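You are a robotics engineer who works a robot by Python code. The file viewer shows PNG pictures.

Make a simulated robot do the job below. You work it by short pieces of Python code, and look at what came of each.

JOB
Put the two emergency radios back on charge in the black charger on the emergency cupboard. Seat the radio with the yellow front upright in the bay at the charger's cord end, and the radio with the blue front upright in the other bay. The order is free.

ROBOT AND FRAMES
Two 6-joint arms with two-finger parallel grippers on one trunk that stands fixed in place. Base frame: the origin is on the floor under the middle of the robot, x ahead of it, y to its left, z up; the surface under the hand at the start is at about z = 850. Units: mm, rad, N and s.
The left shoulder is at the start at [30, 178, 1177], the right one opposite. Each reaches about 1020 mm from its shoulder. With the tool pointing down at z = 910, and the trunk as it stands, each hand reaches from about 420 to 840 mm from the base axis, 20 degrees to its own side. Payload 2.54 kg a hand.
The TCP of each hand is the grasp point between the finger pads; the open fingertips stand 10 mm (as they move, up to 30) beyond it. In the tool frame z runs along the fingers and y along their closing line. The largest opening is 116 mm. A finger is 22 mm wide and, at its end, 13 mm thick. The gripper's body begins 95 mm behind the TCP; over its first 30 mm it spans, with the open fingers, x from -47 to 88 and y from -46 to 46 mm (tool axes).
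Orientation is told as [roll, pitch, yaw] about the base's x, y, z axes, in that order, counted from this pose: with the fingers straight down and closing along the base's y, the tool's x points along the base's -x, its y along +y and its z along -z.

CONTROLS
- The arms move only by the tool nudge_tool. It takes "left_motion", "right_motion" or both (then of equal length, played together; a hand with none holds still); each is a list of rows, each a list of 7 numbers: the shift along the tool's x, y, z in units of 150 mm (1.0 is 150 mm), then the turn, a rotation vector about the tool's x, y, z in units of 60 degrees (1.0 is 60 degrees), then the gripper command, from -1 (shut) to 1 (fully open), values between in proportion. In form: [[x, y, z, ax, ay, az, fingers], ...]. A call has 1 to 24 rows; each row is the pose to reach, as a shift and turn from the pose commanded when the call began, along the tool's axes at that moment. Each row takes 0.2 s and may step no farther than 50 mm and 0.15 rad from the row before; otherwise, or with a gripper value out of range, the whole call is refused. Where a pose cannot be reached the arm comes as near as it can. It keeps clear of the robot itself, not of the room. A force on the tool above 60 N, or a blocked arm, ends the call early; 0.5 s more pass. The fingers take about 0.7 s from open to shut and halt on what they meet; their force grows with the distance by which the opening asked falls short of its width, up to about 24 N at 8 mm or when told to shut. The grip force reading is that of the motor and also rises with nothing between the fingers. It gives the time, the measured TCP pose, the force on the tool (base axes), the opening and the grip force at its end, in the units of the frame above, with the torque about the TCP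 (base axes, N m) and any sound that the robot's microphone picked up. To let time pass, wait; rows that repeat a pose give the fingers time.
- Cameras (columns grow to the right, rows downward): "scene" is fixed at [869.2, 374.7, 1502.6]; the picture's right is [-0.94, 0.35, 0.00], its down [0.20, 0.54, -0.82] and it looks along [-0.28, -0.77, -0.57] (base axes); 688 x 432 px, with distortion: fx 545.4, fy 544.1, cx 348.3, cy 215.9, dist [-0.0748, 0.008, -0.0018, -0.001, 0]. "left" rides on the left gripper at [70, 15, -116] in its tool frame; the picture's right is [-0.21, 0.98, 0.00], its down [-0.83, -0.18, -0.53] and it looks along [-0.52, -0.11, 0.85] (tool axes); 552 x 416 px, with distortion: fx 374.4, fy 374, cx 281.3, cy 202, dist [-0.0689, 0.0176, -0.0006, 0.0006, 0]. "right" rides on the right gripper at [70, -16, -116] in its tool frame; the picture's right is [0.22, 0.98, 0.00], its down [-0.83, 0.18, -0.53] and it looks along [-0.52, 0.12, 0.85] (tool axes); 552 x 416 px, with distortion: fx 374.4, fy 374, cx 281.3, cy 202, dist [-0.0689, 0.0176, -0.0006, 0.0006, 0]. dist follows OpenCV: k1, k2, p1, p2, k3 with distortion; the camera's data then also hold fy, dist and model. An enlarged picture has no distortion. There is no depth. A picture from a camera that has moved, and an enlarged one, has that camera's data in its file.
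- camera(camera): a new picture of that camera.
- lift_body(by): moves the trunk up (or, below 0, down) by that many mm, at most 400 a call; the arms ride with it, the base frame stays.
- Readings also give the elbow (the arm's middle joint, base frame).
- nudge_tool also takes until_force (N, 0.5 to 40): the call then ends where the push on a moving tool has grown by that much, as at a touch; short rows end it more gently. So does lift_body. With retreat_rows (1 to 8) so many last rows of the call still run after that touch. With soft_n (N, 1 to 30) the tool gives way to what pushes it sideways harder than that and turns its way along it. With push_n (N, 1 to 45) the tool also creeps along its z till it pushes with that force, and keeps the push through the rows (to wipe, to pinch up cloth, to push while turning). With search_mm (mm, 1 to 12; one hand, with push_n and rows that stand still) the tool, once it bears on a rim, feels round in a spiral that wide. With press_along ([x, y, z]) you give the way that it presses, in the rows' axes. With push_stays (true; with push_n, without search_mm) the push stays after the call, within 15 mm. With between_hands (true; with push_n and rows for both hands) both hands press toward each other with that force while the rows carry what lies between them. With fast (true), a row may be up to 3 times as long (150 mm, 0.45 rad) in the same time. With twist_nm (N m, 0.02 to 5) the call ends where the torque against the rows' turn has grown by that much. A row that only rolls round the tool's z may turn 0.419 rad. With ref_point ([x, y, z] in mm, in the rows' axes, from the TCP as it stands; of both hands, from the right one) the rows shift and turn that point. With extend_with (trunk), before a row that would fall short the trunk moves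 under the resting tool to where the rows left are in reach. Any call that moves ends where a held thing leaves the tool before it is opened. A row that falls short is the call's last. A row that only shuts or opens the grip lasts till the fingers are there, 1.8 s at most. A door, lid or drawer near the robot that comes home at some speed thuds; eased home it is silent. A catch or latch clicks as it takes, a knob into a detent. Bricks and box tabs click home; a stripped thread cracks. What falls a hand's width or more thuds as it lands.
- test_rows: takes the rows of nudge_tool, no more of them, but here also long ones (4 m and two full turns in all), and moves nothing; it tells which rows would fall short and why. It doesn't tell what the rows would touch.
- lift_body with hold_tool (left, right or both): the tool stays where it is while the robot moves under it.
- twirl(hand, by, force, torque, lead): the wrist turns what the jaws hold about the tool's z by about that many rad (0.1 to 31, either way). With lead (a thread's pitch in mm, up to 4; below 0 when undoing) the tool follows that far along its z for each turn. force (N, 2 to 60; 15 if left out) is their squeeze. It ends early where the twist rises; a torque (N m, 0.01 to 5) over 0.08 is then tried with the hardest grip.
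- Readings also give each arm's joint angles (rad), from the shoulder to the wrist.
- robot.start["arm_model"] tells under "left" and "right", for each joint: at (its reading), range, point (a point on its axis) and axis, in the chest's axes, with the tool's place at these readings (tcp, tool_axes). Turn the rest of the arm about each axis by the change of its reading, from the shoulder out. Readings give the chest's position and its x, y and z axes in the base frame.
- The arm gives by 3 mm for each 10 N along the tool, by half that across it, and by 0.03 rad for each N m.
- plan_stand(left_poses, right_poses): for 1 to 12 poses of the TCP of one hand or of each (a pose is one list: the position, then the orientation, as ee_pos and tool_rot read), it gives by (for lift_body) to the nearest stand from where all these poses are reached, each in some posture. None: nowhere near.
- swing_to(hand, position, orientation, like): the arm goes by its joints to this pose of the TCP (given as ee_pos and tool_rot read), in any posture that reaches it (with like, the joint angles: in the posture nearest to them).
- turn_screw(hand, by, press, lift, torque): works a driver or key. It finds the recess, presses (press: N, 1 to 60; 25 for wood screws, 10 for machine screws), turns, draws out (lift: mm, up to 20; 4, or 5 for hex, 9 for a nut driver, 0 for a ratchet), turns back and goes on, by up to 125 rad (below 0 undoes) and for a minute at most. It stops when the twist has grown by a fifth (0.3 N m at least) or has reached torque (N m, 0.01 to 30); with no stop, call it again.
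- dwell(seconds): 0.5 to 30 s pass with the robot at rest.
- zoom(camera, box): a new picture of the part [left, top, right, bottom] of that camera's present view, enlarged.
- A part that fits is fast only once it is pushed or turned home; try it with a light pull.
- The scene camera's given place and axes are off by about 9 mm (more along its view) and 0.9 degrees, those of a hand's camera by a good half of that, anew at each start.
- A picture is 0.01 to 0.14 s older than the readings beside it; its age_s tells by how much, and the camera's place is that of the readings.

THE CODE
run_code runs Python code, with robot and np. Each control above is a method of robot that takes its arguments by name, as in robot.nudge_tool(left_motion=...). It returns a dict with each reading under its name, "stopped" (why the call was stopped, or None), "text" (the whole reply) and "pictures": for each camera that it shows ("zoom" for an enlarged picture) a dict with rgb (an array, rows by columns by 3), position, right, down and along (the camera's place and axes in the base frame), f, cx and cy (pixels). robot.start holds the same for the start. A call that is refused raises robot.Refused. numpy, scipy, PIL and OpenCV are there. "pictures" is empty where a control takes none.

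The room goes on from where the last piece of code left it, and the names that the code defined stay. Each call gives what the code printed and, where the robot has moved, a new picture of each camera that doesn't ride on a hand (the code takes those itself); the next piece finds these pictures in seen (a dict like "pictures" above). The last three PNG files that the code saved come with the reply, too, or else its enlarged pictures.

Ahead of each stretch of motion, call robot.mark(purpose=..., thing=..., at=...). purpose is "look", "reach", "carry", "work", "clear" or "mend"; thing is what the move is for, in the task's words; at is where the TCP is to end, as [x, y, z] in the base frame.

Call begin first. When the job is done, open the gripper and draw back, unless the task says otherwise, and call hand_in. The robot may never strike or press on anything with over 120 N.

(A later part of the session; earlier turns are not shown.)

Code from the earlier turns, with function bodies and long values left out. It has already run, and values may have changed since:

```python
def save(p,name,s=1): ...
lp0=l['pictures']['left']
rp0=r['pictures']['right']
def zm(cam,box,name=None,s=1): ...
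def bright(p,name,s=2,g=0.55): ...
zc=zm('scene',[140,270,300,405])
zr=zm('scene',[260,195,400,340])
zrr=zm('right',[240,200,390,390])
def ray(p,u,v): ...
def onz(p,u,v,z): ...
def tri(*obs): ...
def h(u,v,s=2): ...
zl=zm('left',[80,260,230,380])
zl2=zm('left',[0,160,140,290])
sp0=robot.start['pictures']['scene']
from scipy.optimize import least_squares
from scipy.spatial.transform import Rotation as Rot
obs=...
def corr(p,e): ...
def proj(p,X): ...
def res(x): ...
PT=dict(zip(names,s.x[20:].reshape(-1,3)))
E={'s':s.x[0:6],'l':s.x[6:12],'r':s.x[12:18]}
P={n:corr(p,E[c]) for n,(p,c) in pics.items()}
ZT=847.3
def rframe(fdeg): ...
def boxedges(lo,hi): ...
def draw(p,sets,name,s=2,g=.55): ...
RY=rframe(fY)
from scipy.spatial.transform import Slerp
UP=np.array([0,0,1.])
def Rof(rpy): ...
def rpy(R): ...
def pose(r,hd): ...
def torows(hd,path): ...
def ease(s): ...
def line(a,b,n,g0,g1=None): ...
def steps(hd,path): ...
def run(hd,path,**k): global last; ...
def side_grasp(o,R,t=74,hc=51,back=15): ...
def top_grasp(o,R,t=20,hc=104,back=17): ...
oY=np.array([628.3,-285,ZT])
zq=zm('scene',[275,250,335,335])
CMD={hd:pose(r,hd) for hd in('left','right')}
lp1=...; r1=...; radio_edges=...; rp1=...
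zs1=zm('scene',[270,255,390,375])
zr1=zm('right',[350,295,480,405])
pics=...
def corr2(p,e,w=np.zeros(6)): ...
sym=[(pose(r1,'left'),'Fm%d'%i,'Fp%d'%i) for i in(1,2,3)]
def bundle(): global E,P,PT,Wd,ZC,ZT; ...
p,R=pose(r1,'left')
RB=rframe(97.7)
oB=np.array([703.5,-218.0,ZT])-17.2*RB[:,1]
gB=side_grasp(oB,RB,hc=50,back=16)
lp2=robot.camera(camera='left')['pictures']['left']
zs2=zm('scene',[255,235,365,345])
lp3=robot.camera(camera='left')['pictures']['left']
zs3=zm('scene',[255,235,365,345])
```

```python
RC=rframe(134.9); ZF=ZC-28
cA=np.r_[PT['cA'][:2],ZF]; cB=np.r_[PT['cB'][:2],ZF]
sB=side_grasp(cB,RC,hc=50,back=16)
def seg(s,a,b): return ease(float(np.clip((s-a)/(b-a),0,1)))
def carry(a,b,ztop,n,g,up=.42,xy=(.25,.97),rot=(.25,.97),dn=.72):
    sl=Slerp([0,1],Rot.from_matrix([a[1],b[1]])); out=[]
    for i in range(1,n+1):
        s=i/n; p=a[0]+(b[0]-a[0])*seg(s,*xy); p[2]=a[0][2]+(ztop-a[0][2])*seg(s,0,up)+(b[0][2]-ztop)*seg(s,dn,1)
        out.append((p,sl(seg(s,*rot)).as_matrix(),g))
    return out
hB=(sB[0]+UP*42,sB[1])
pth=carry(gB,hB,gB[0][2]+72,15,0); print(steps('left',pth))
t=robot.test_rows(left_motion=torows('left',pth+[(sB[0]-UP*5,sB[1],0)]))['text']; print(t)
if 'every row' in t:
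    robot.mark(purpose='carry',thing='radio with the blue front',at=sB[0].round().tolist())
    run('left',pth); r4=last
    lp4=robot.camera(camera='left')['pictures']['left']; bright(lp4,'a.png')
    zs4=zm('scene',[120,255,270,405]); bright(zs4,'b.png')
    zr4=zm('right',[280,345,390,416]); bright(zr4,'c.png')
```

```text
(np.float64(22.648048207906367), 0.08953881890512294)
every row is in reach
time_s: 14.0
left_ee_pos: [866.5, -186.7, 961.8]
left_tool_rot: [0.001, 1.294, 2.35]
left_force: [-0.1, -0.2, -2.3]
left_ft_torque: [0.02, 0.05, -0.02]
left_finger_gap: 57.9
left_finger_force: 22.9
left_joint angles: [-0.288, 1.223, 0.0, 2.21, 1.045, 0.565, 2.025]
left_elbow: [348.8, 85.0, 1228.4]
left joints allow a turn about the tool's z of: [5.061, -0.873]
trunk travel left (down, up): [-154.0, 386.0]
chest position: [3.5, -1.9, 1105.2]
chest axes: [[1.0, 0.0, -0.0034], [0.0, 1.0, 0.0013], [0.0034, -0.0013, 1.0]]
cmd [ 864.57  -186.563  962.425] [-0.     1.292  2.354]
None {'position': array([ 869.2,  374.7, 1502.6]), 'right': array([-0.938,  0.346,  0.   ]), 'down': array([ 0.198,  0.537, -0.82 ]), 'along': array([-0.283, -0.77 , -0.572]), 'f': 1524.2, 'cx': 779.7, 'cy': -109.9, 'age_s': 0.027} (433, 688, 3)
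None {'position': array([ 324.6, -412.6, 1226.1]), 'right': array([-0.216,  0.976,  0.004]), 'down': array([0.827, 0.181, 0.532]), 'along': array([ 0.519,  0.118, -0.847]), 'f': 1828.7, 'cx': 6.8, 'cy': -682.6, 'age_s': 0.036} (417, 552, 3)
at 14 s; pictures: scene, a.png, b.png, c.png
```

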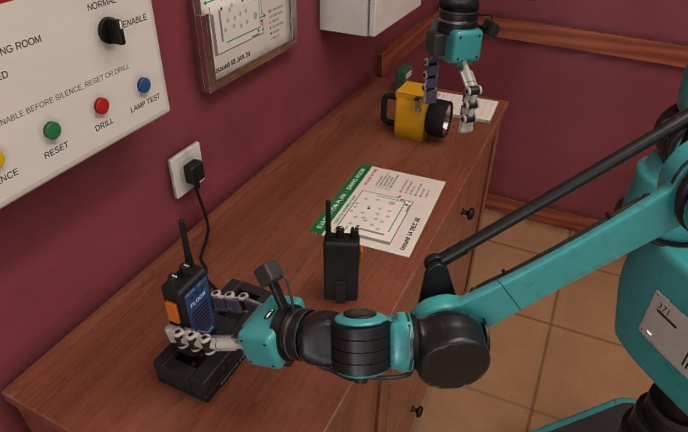

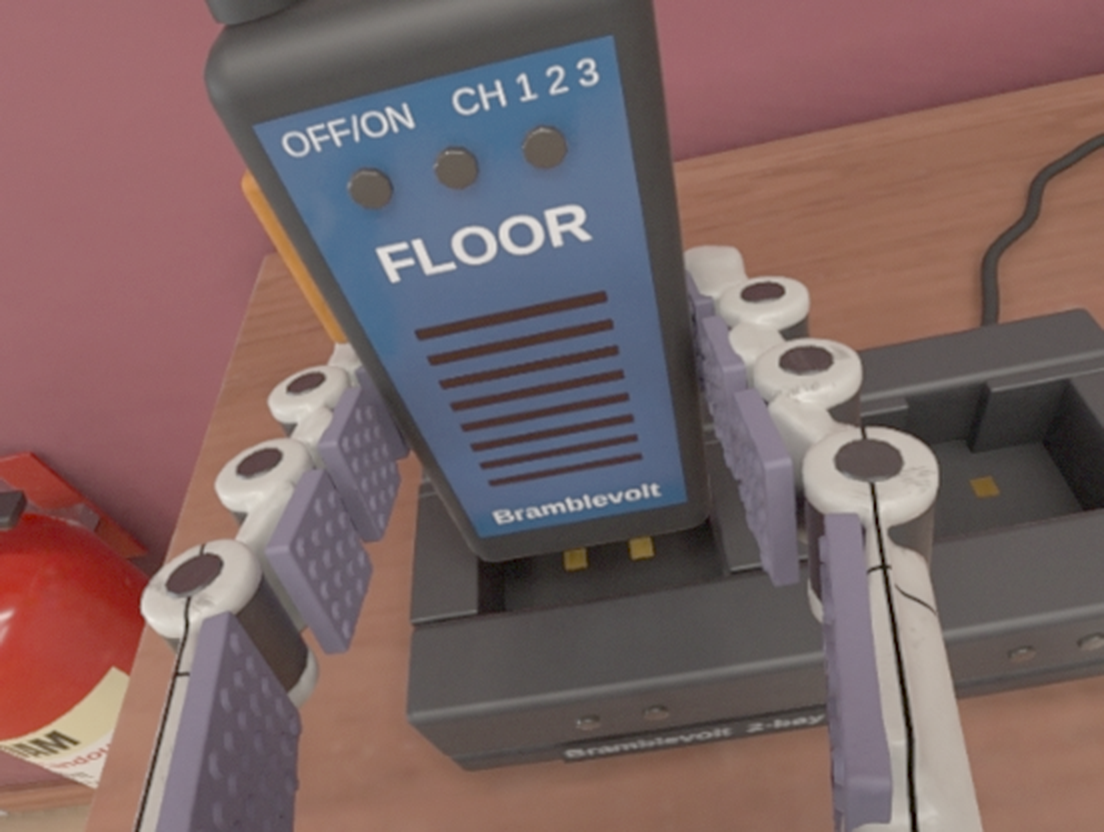

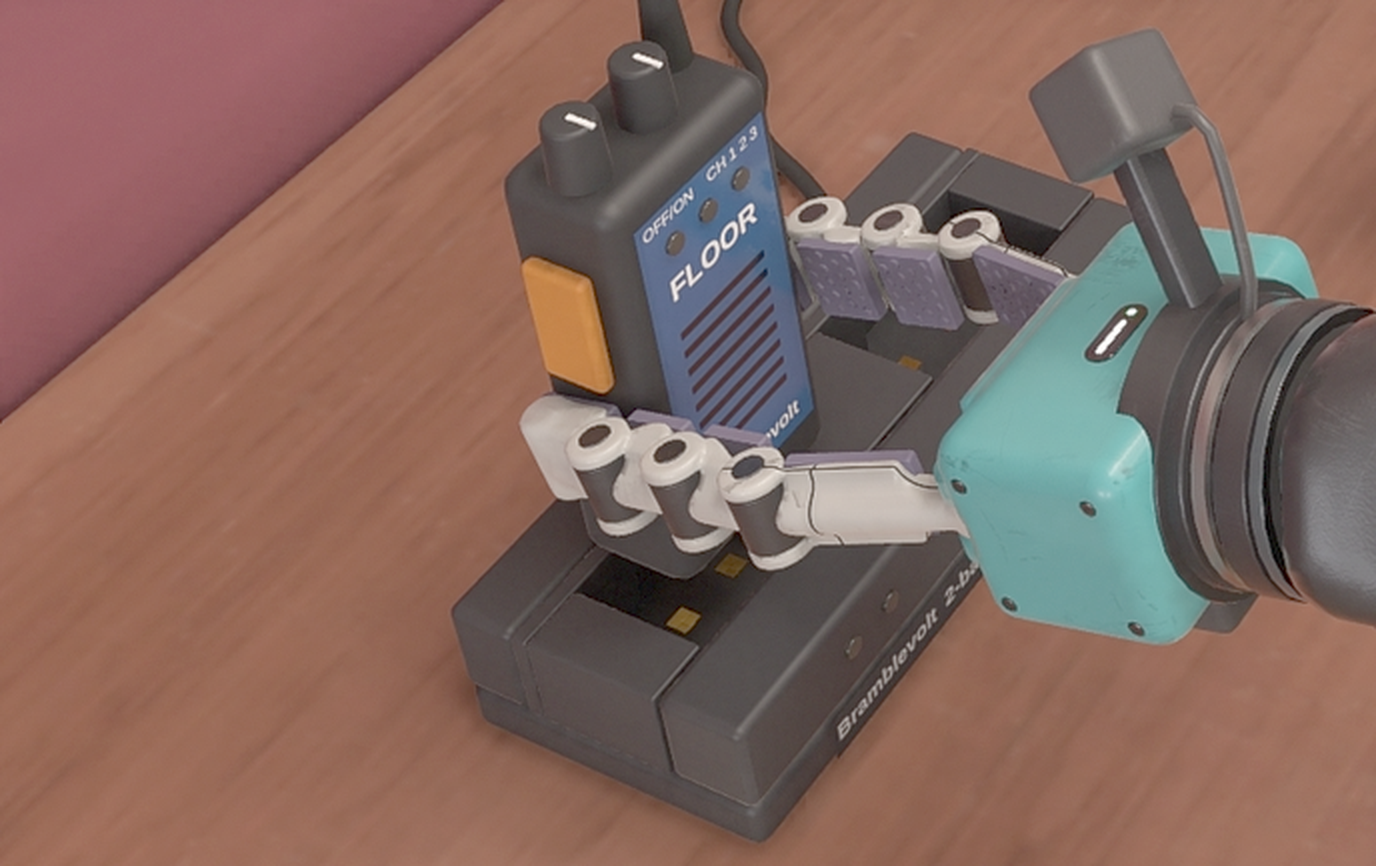

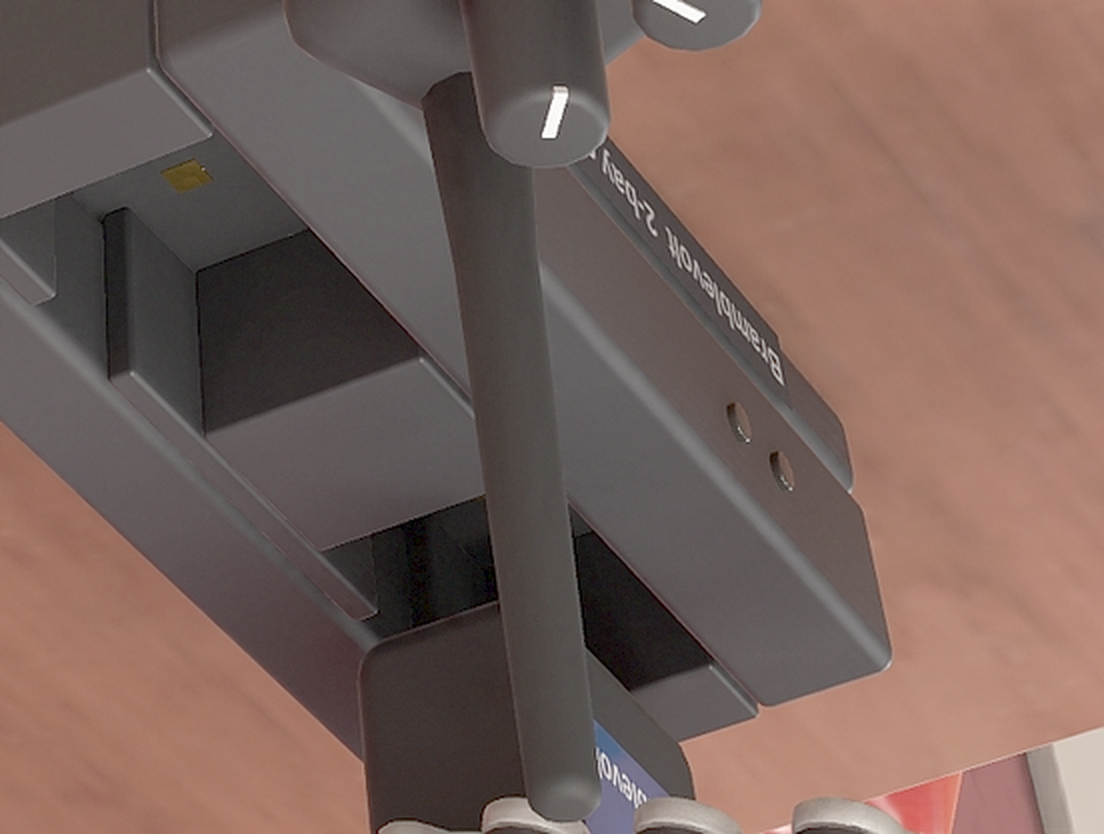

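```python
pics.update({'lp4':(lp4,'l4'),'zs4':(zs4,'s'),'zr4':(zr4,'r1'),'lp2':(lp2,'l2')})
for k,o in {'B_ff':[('lp4',478,614),('zr4',712,664)],'B_fc':[('lp4',722,575)],'A_bc':[('lp4',1069,378)],'ledb1':[('lp4',587,722),('zr4',783,470)],'ledb2':[('lp4',656,712),('zr4',740,422)],'leda1':[('lp4',1021,654)],'leda2':[('lp4',1092,642)],
 'A_ff':[('zr4',423,355)],'A_bf':[('zr4',204,434)],'B_bc':[('zr4',323,551)],'A_fc':[('zr4',214,137)],'contA':[('zr4',187,176)],
 'Bp_tl':[('lp2',242,129)],'Bp_tr':[('lp2',603,37)],'Bp_bl':[('lp2',475,540)],'Bp_br':[('lp2',681,503)],'Bl1':[('lp2',360,191)],'Bl2':[('lp2',447,171)],'Bl3':[('lp2',536,149)],'Yrib1':[('lp2',917,238)],'Yrib2':[('lp2',837,230)]}.items(): obs[k]+=o
obs['contB1']=[('zc',525,596),('lp4',576,559)];obs['contB2']=[('zc',578,535),('lp4',641,548)];obs['contA2']=[('zc',817,263),('lp4',985,487)]
hob={'tl':[('lp4',253,124),('zs4',634,232)],'tr':[('lp4',613,36),('zs4',762,112)],'bl':[('lp4',480,537)],'br':[('lp4',687,501),('zs4',813,407)],'l1':[('lp4',370,188),('zs4',676,243)],'l2':[('lp4',456,168),('zs4',708,210)],'l3':[('lp4',545,147),('zs4',741,178)]}
for k in hob:
    if len(hob[k])>1: obs['H4'+k]=hob[k]
bundle()
for k in('contA','contA2','contB1','contB2'): print(k,PT[k])
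MOD={'tl':(-22.9,17.2,116.3),'tr':(22.9,17.2,116.3),'bl':(-22.9,17.2,15.9),'br':(22.9,17.2,15.9),'l1':(-11.9,18.1,104.7),'l2':(0,18.1,104.7),'l3':(11.9,18.1,104.7)}
def fitradio(hob,o,R):
    def f(x):
        Rr=Rot.from_rotvec(x[3:]).as_matrix()@R
        return np.concatenate([proj(P[n],o+x[:3]+Rr@np.array(MOD[k]))[0]-h(u,v) for k in hob for n,u,v in hob[k]])
    s=least_squares(f,np.zeros(6),x_scale='jac'); print('rms',np.sqrt(np.mean(s.fun**2)))
    return o+s.x[:3],Rot.from_rotvec(s.x[3:]).as_matrix()@R
d=PT['cB']-PT['cA']; ang=np.degrees(np.arctan2(d[1],d[0])); print(ang,np.linalg.norm(d)); RC=rframe(ang+90)
o4,R4=fitradio(hob,cB+UP*42,RC)
print('radio in bay frame',RC.T@(o4-PT['cB']),np.degrees(Rot.from_matrix(RC.T@R4).as_rotvec()))
bay=boxedges((-31.7,-19,-28),(31.7,19,0))
S=[(radio_edges(),o4,R4,(0,255,255)),(bay,PT['cB'],RC,(255,0,0))]
draw(P['zs4'],S,'a.png');draw(P['zr4'],S,'b.png');draw(P['lp4'],S,'c.png')
```

```text
48.621148735485576
382
{'s': array([ 4.134, -5.035,  4.086, -0.004,  0.007, -0.013]), 'l': array([ 3.429,  0.136, -0.252, -0.002,  0.005,  0.003]), 'r': array([-0.573,  0.253, -0.72 ,  0.001,  0.009, -0.011])}
{'l0': array([-0.097,  0.262,  0.056, -0.   ,  0.001,  0.002]), 'l1': array([-0.082,  0.096, -0.076,  0.   , -0.003, -0.001]), 'l2': array([ 0.493, -0.135,  0.545,  0.001,  0.001, -0.   ]), 'l4': array([-0.237, -0.109, -0.655,  0.   , -0.   , -0.001]), 'r0': array([ 0.644,  0.131, -0.204,  0.001, -0.001,  0.002]), 'r1': array([-0.648, -0.175,  0.262, -0.001,  0.001, -0.   ]), 's': array([0., 0., 0., 0., 0., 0.])}
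849.3477776620915
894.254655283899
A [ 804.651 -268.063  894.262] 63.20943233365653 45.02871441671887 38.203688137976094 134.580465415455
B [ 875.584 -196.964  894.256] 63.3232489039502 44.97732450023133 38.09174745506541 135.0284438313113
contA [ 816.965 -266.949  866.405]
contA2 [ 803.29  -282.439  864.192]
contB1 [ 888.329 -196.153  865.599]
contB2 [ 874.174 -209.996  866.035]
45.06716289388169 100.43193700713749
rms 0.49050853537262534
radio in bay frame [ 1.37  -0.912 13.565] [-0.275 -0.004  0.455]
at 14 s; pictures: a.png, b.png, c.png
```

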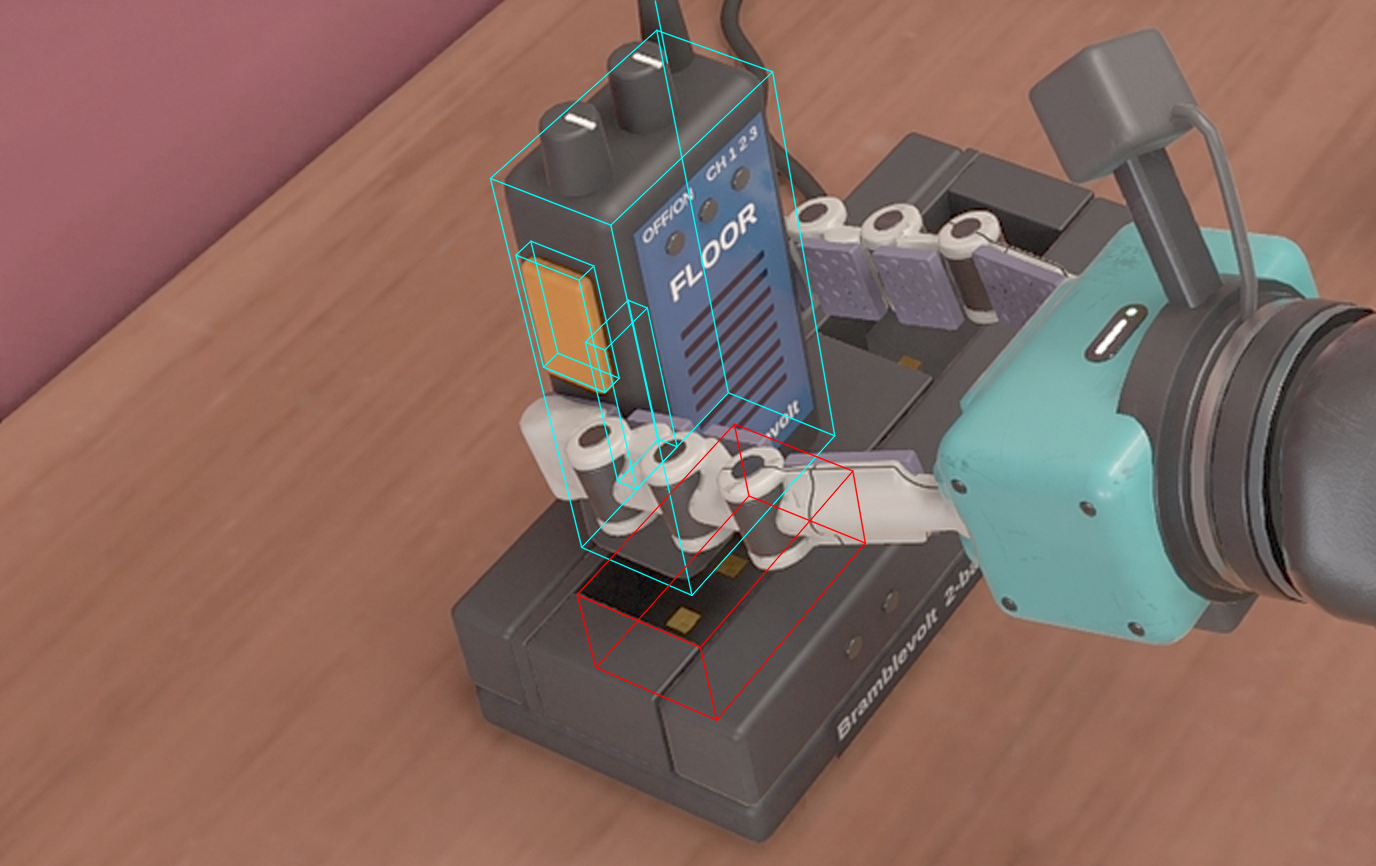

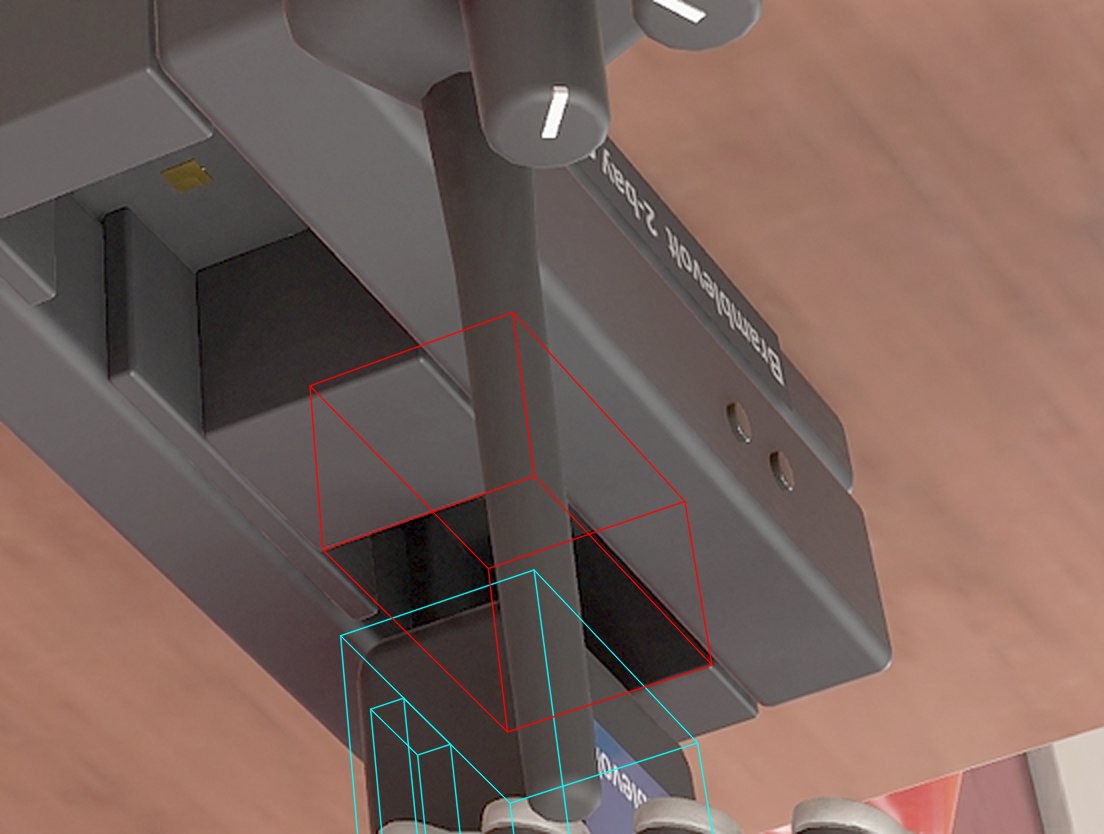

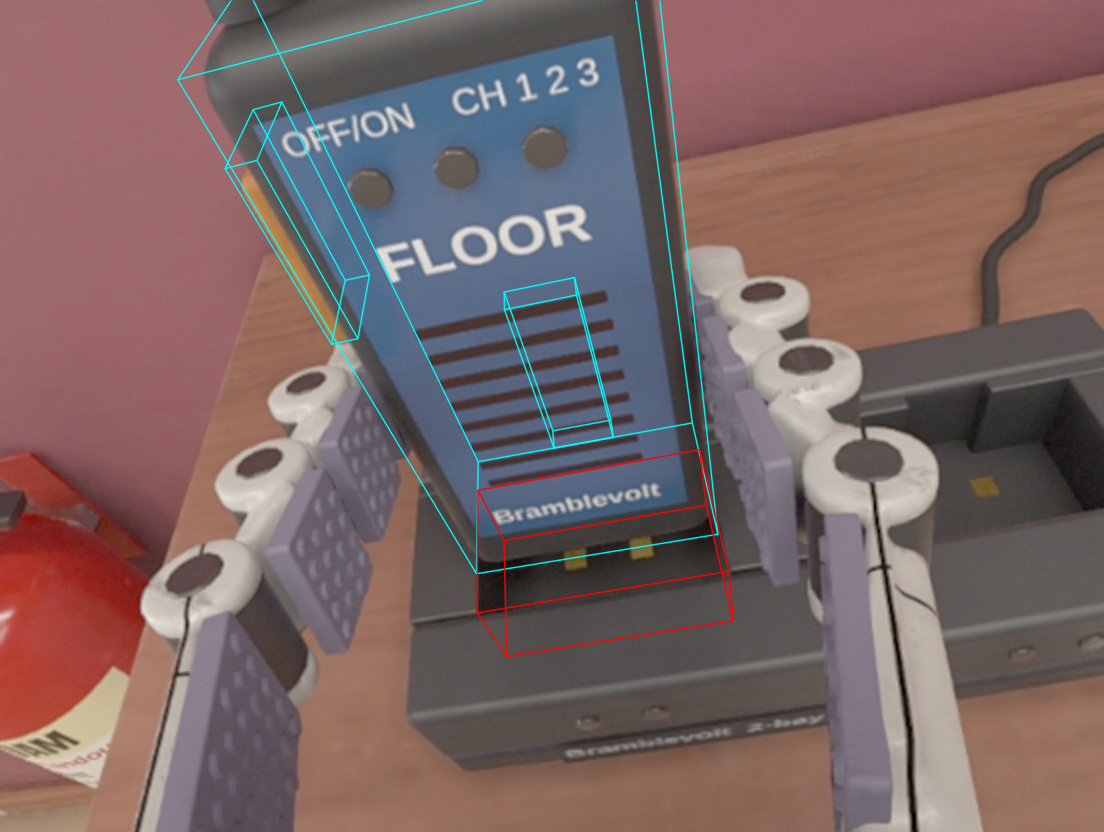

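```python
p0,Ra=CMD['left']; dxy=RC@np.array([-1.15,.6,0]); Rn=Rot.from_rotvec(RC@np.radians([.2,0,-.4])).as_matrix()@Ra
pth=[(p0+dxy-UP*dz,Rn,0) for dz in(5,10,15,20,25,30,35,39,42,44,46)]
run('left',pth,until_force=4); r5=last
print('went',RC.T@(pose(r5,'left')[0]-pose(r4,'left')[0]))
lp5=robot.camera(camera='left')['pictures']['left']; bright(lp5,'a.png')
zs5=zm('scene',[120,255,270,405]); bright(zs5,'b.png')
zr5=zm('right',[280,345,390,416]); bright(zr5,'c.png')
```

```text
time_s: 16.9
left_ee_pos: [865.6, -186.6, 921.0]
left_tool_rot: [-0.012, 1.298, 2.33]
left_force: [-0.6, -0.4, 1.5]
left_ft_torque: [0.04, 0.03, 0.0]
left_finger_gap: 57.9
left_finger_force: 24.2
left_joint angles: [-0.283, 1.318, 0.0, 2.251, 1.061, 0.574, 2.005]
left_elbow: [358.3, 84.5, 1194.1]
left joints allow a turn about the tool's z of: [4.887, -0.873]
trunk travel left (down, up): [-155.0, 385.0]
chest position: [3.0, -2.0, 1105.1]
chest axes: [[1.0, 0.0, -0.003], [0.0, 1.0, 0.0013], [0.003, -0.0013, 1.0]]
stopped in row 11 (left hand): the force on the tool changed by as much as was asked; the commanded pose now lies on the row's line, as far along as the tool got
cmd [ 864.957 -185.325  916.425] [-0.     1.295  2.347]
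went [  0.565   0.708 -40.8  ]
None {'position': array([ 869.2,  374.7, 1502.6]), 'right': array([-0.938,  0.346,  0.   ]), 'down': array([ 0.198,  0.537, -0.82 ]), 'along': array([-0.283, -0.77 , -0.572]), 'f': 1524.2, 'cx': 779.7, 'cy': -109.9, 'age_s': 0.032} (433, 688, 3)
None {'position': array([ 324.6, -412.7, 1226. ]), 'right': array([-0.216,  0.976,  0.004]), 'down': array([0.827, 0.181, 0.532]), 'along': array([ 0.519,  0.118, -0.847]), 'f': 1828.7, 'cx': 6.8, 'cy': -682.6, 'age_s': 0.041} (417, 552, 3)
at 17 s; pictures: scene, a.png, b.png, c.png
```

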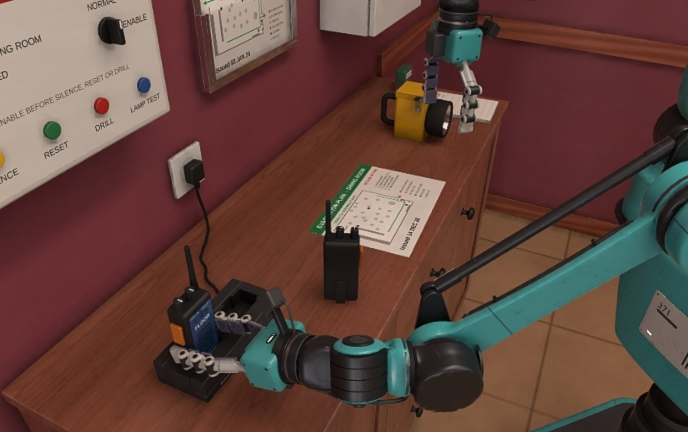

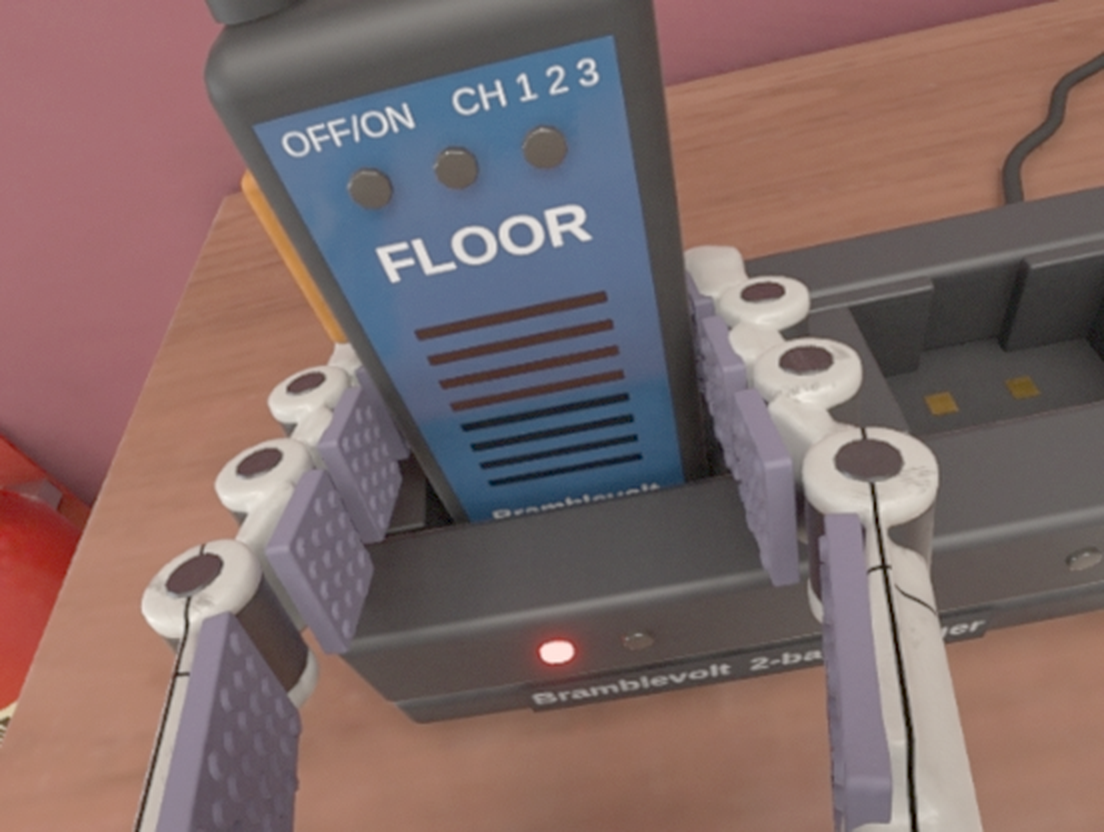

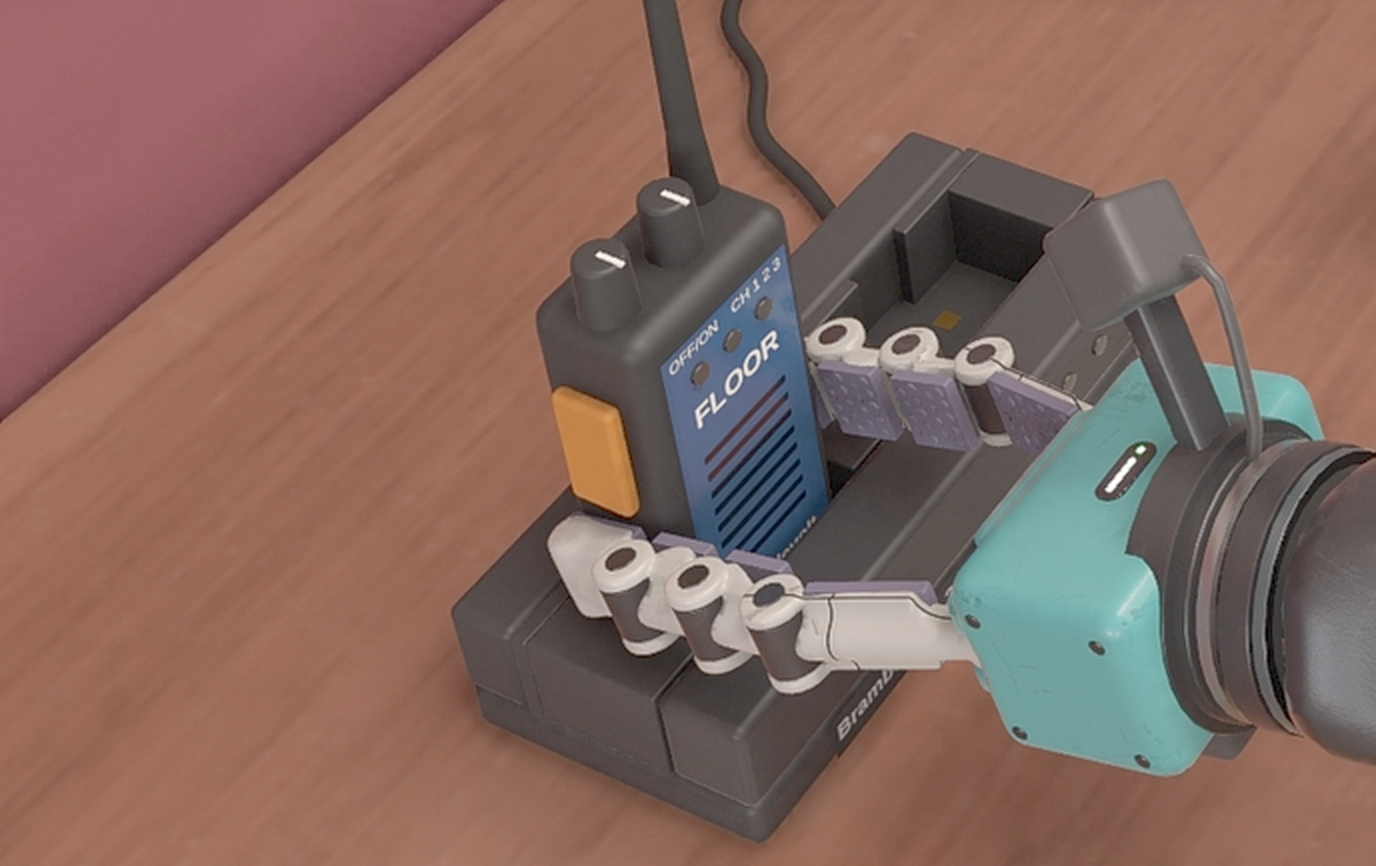

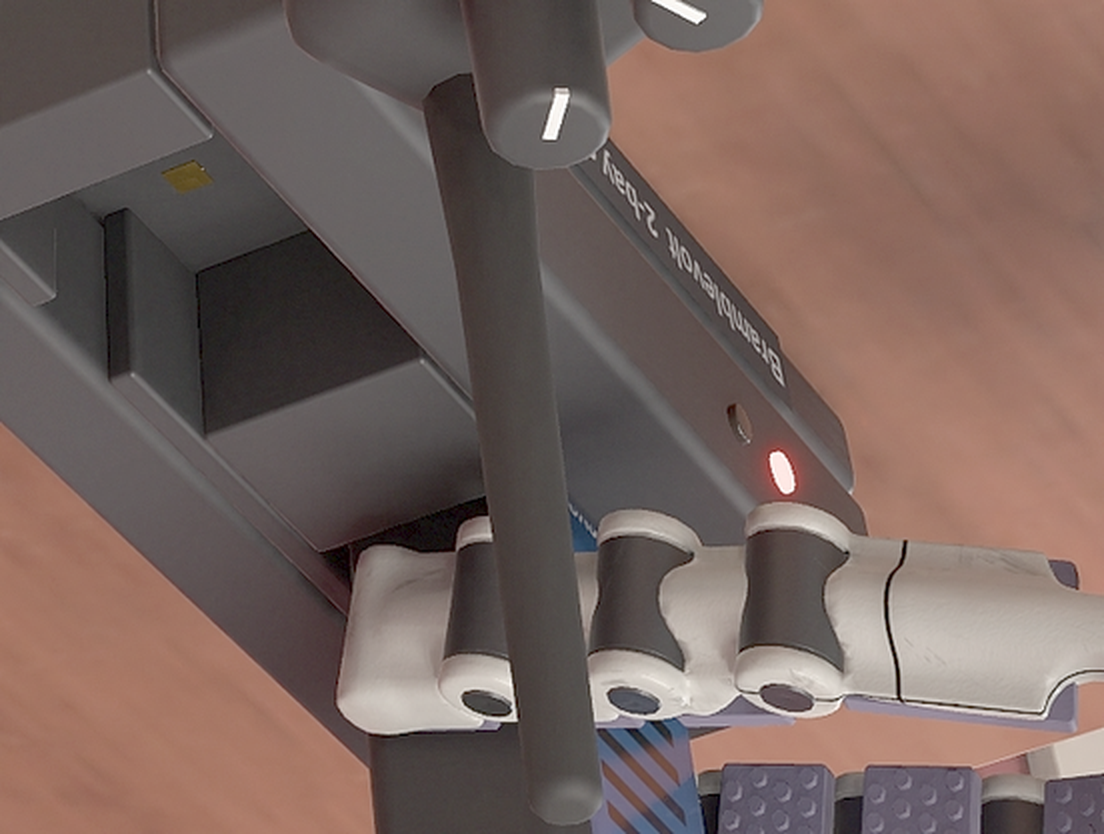

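```python
p0,Ra=CMD['left']; outB=(p0-Ra[:,2]*150,Ra)
robot.mark(purpose='clear',thing='radio with the blue front',at=outB[0].round().tolist())
run('left',[(p0,Ra,68),(p0,Ra,82)]+line((p0,Ra),outB,8,82)); r6=last
lp6=robot.camera(camera='left')['pictures']['left']; bright(lp6,'a.png')
zr6=zm('right',[280,235,390,365]); bright(zr6,'b.png')
for k in('Yk1','Yk2','Yant','Yrib1','Yrib2'): print(k,PT[k])
```

```text
time_s: 19.8
left_ee_pos: [764.9, -84.1, 960.1]
left_tool_rot: [-0.014, 1.297, 2.329]
left_force: [0.4, -0.6, -0.3]
left_ft_torque: [-0.03, 0.0, -0.03]
left_finger_gap: 82.3
left_finger_force: 0.0
left_joint angles: [-0.161, 0.99, 0.0, 2.559, 1.133, 0.682, 1.913]
left_elbow: [321.8, 131.4, 1297.3]
left joints allow a turn about the tool's z of: [4.887, -1.047]
trunk travel left (down, up): [-155.0, 385.0]
chest position: [2.9, -1.5, 1105.2]
chest axes: [[1.0, 0.0, -0.0029], [0.0, 1.0, 0.0009], [0.0029, -0.0009, 1.0]]
cmd [764.868 -83.062 961.411] [-0.012  1.298  2.33 ]
None {'position': array([ 324.7, -412.4, 1226.2]), 'right': array([-0.216,  0.976,  0.004]), 'down': array([0.827, 0.181, 0.532]), 'along': array([ 0.519,  0.118, -0.847]), 'f': 1172.5, 'cx': 104.7, 'cy': -103.6, 'age_s': 0.029} (417, 552, 3)
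Yk1 [ 607.761 -275.631  991.957]
Yk2 [ 629.079 -284.365  991.746]
Yant [ 648.918 -283.968 1048.193]
Yrib1 [ 628.918 -257.561  900.37 ]
Yrib2 [ 642.944 -263.565  899.732]
at 20 s; pictures: scene, a.png, b.png
```

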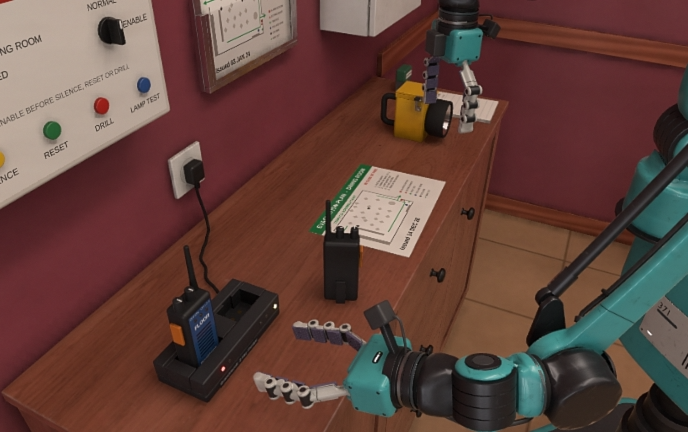

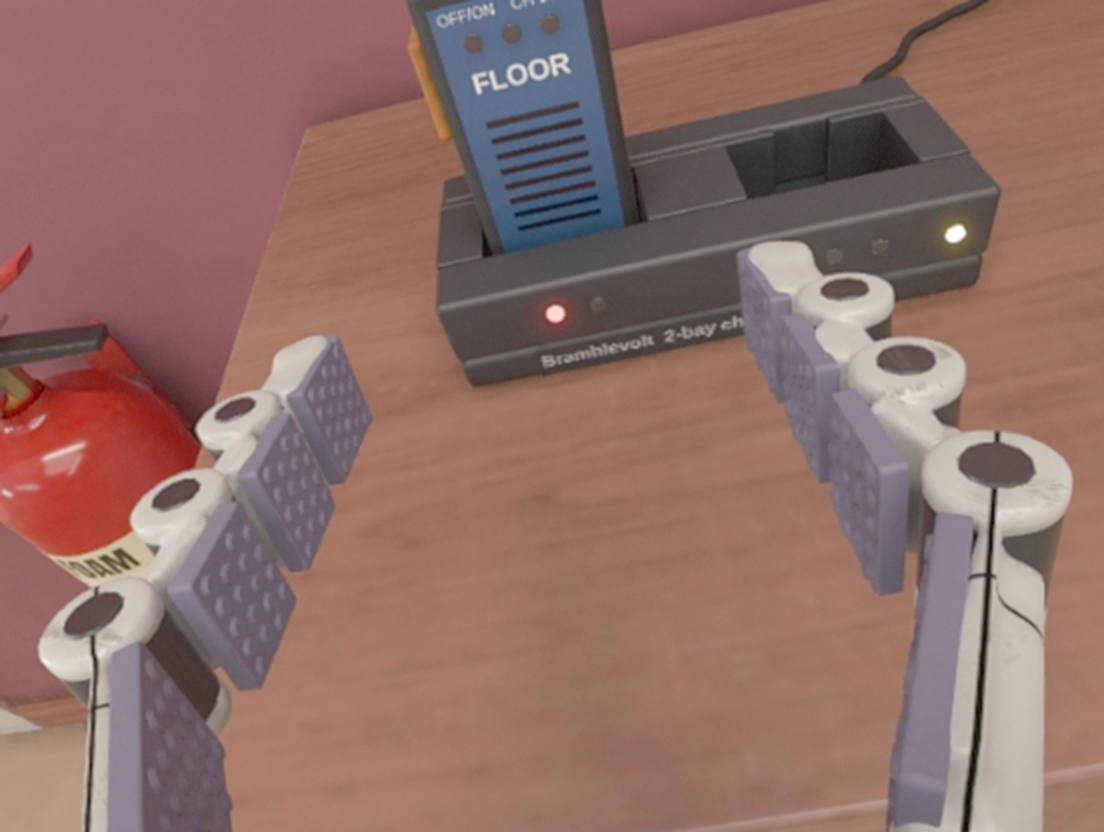

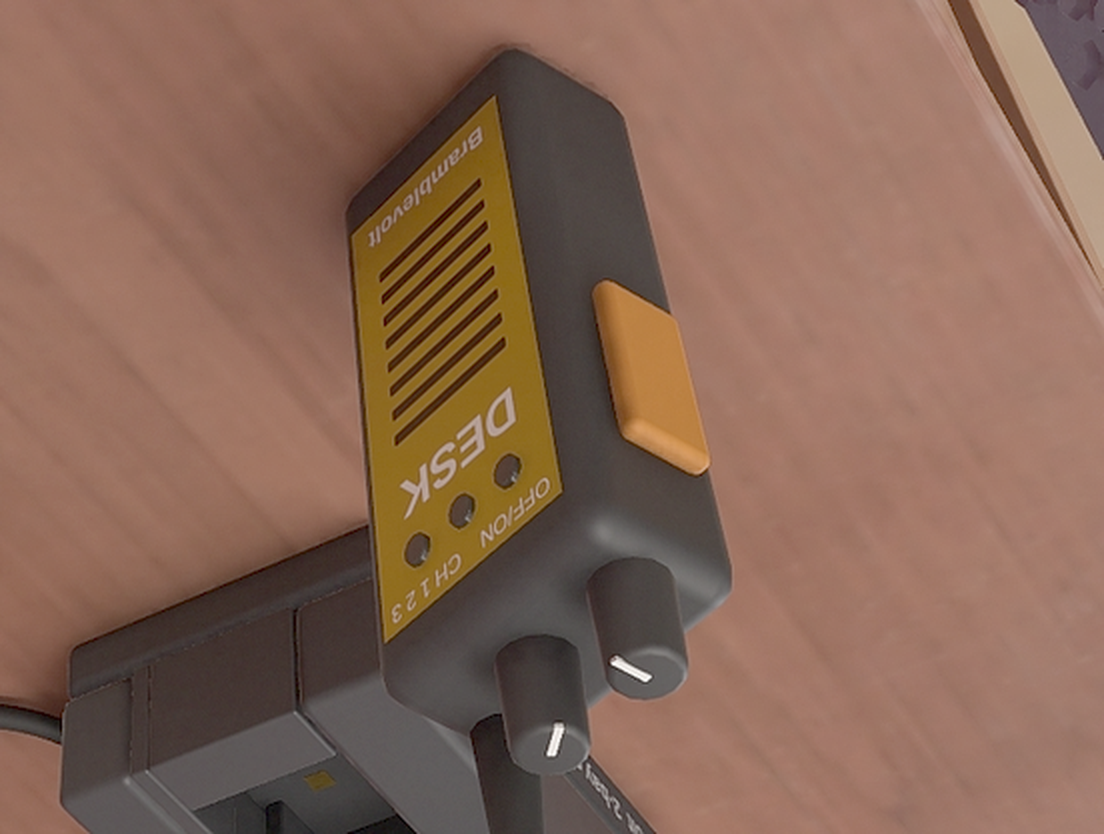

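```python
P['zr6']=corr2(zr6,E['r'],Wd['r1'])
yob={'tl':[('zr6',561,492)],'tr':[('zr6',386,644)],'bl':[('zr6',496,96)],'br':[('zr6',352,237)],'l1':[('zr6',507,470)],'l2':[('zr6',461,511)],'l3':[('zr6',417,550)]}
Q={k:onz(P['zr6'],*h(*yob[k][0][1:]),ZT+MOD[k][2]) for k in yob}
d=Q['tr']+Q['br']-Q['tl']-Q['bl']; aY=np.degrees(np.arctan2(d[1],d[0])); print(Q,aY)
RY=rframe((aY-22.3)/2-90); oY=np.mean([Q[k]-RY@np.array(MOD[k]) for k in Q],0); print(oY)
for k in('Yk1','Yk2','Yant','Yrib1','Yrib2'): print(k,RY.T@(PT[k]-oY))
gY=top_grasp(oY,RY,hc=102,back=18); cA=np.r_[PT['cA'][:2],ZC-27.5]; sY=top_grasp(cA,RC,hc=102,back=18)
print('antenna tip in tool',gY[1].T@(PT['Yant']-gY[0]))
CMD['right']=pose(r6,'right')
preY=(gY[0]+UP*55,gY[1])
pth=carry(CMD['right'],preY,CMD['right'][0][2],16,62,xy=(0,.75),rot=(0,.7),dn=.55)
pth=[(p,R,116-(116-62)*min(1,(i+1)/6)) for i,(p,R,g) in enumerate(pth)]
print(steps('right',pth))
t=robot.test_rows(right_motion=torows('right',pth+[(*gY,62),(gY[0]+UP*72,gY[1],0),(sY[0]+UP*55,sY[1],0),(sY[0]-UP*4,sY[1],0)]))['text']; print(t)
if 'every row' in t and np.linalg.norm(oY[:2]-[627,-283])<4:
    robot.mark(purpose='reach',thing='radio with the yellow front',at=gY[0].round().tolist())
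    run('right',pth); r7=last
    rp7=robot.camera(camera='right')['pictures']['right']; draw(corr2(rp7,E['r']),[(radio_edges(),oY,RY,(0,255,0))],'a.png')
    zs7=zm('scene',[270,150,420,310]); bright(zs7,'b.png')
```

```text
{'tl': array([ 600.178, -288.128,  965.648]), 'tr': array([ 642.767, -305.665,  965.648]), 'bl': array([ 600.263, -287.728,  865.248]), 'br': array([ 642.852, -305.779,  865.248]), 'l1': array([ 609.344, -293.076,  954.048]), 'l2': array([ 620.729, -297.741,  954.048]), 'l3': array([ 631.855, -302.337,  954.048])} -22.675747419662212
[ 627.868 -280.959  849.348]
Yk1 [-20.615   2.767 142.609]
Yk2 [  2.422   2.684 142.398]
Yant [ 20.6    -5.272 198.846]
Yrib1 [ -7.979 -22.021  51.022]
Yrib2 [  7.277 -21.838  50.384]
antenna tip in tool [ 13.765   5.272 -80.051]
(np.float64(32.86617335499258), 0.06971591033948135)
every row is in reach
time_s: 24.3
right_ee_pos: [631.6, -281.5, 1026.4]
right_tool_rot: [-0.001, 0.347, -0.389]
right_force: [0.9, 0.4, -0.1]
right_ft_torque: [-0.01, 0.01, 0.0]
right_finger_gap: 61.8
right_finger_force: 0.0
right_joint angles: [0.197, 0.866, 0.0, 1.803, 0.068, 1.906, 0.204]
right_elbow: [291.7, -229.9, 1335.6]
right joints allow a turn about the tool's z of: [2.793, -3.142]
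trunk travel left (down, up): [-155.0, 385.0]
chest position: [5.0, -0.4, 1104.2]
chest axes: [[1.0, 0.0, -0.0039], [0.0, 1.0, 0.0008], [0.0039, -0.0008, 1.0]]
cmd [ 633.556 -283.314 1023.262] [ 0.     0.349 -0.392]
None {'position': array([ 869.2,  374.7, 1502.6]), 'right': array([-0.938,  0.346,  0.   ]), 'down': array([ 0.198,  0.537, -0.82 ]), 'along': array([-0.283, -0.77 , -0.572]), 'f': 1467.3, 'cx': 352.7, 'cy': 178.0, 'age_s': 0.015} (433, 688, 3)
at 24 s; pictures: scene, a.png, b.png
```

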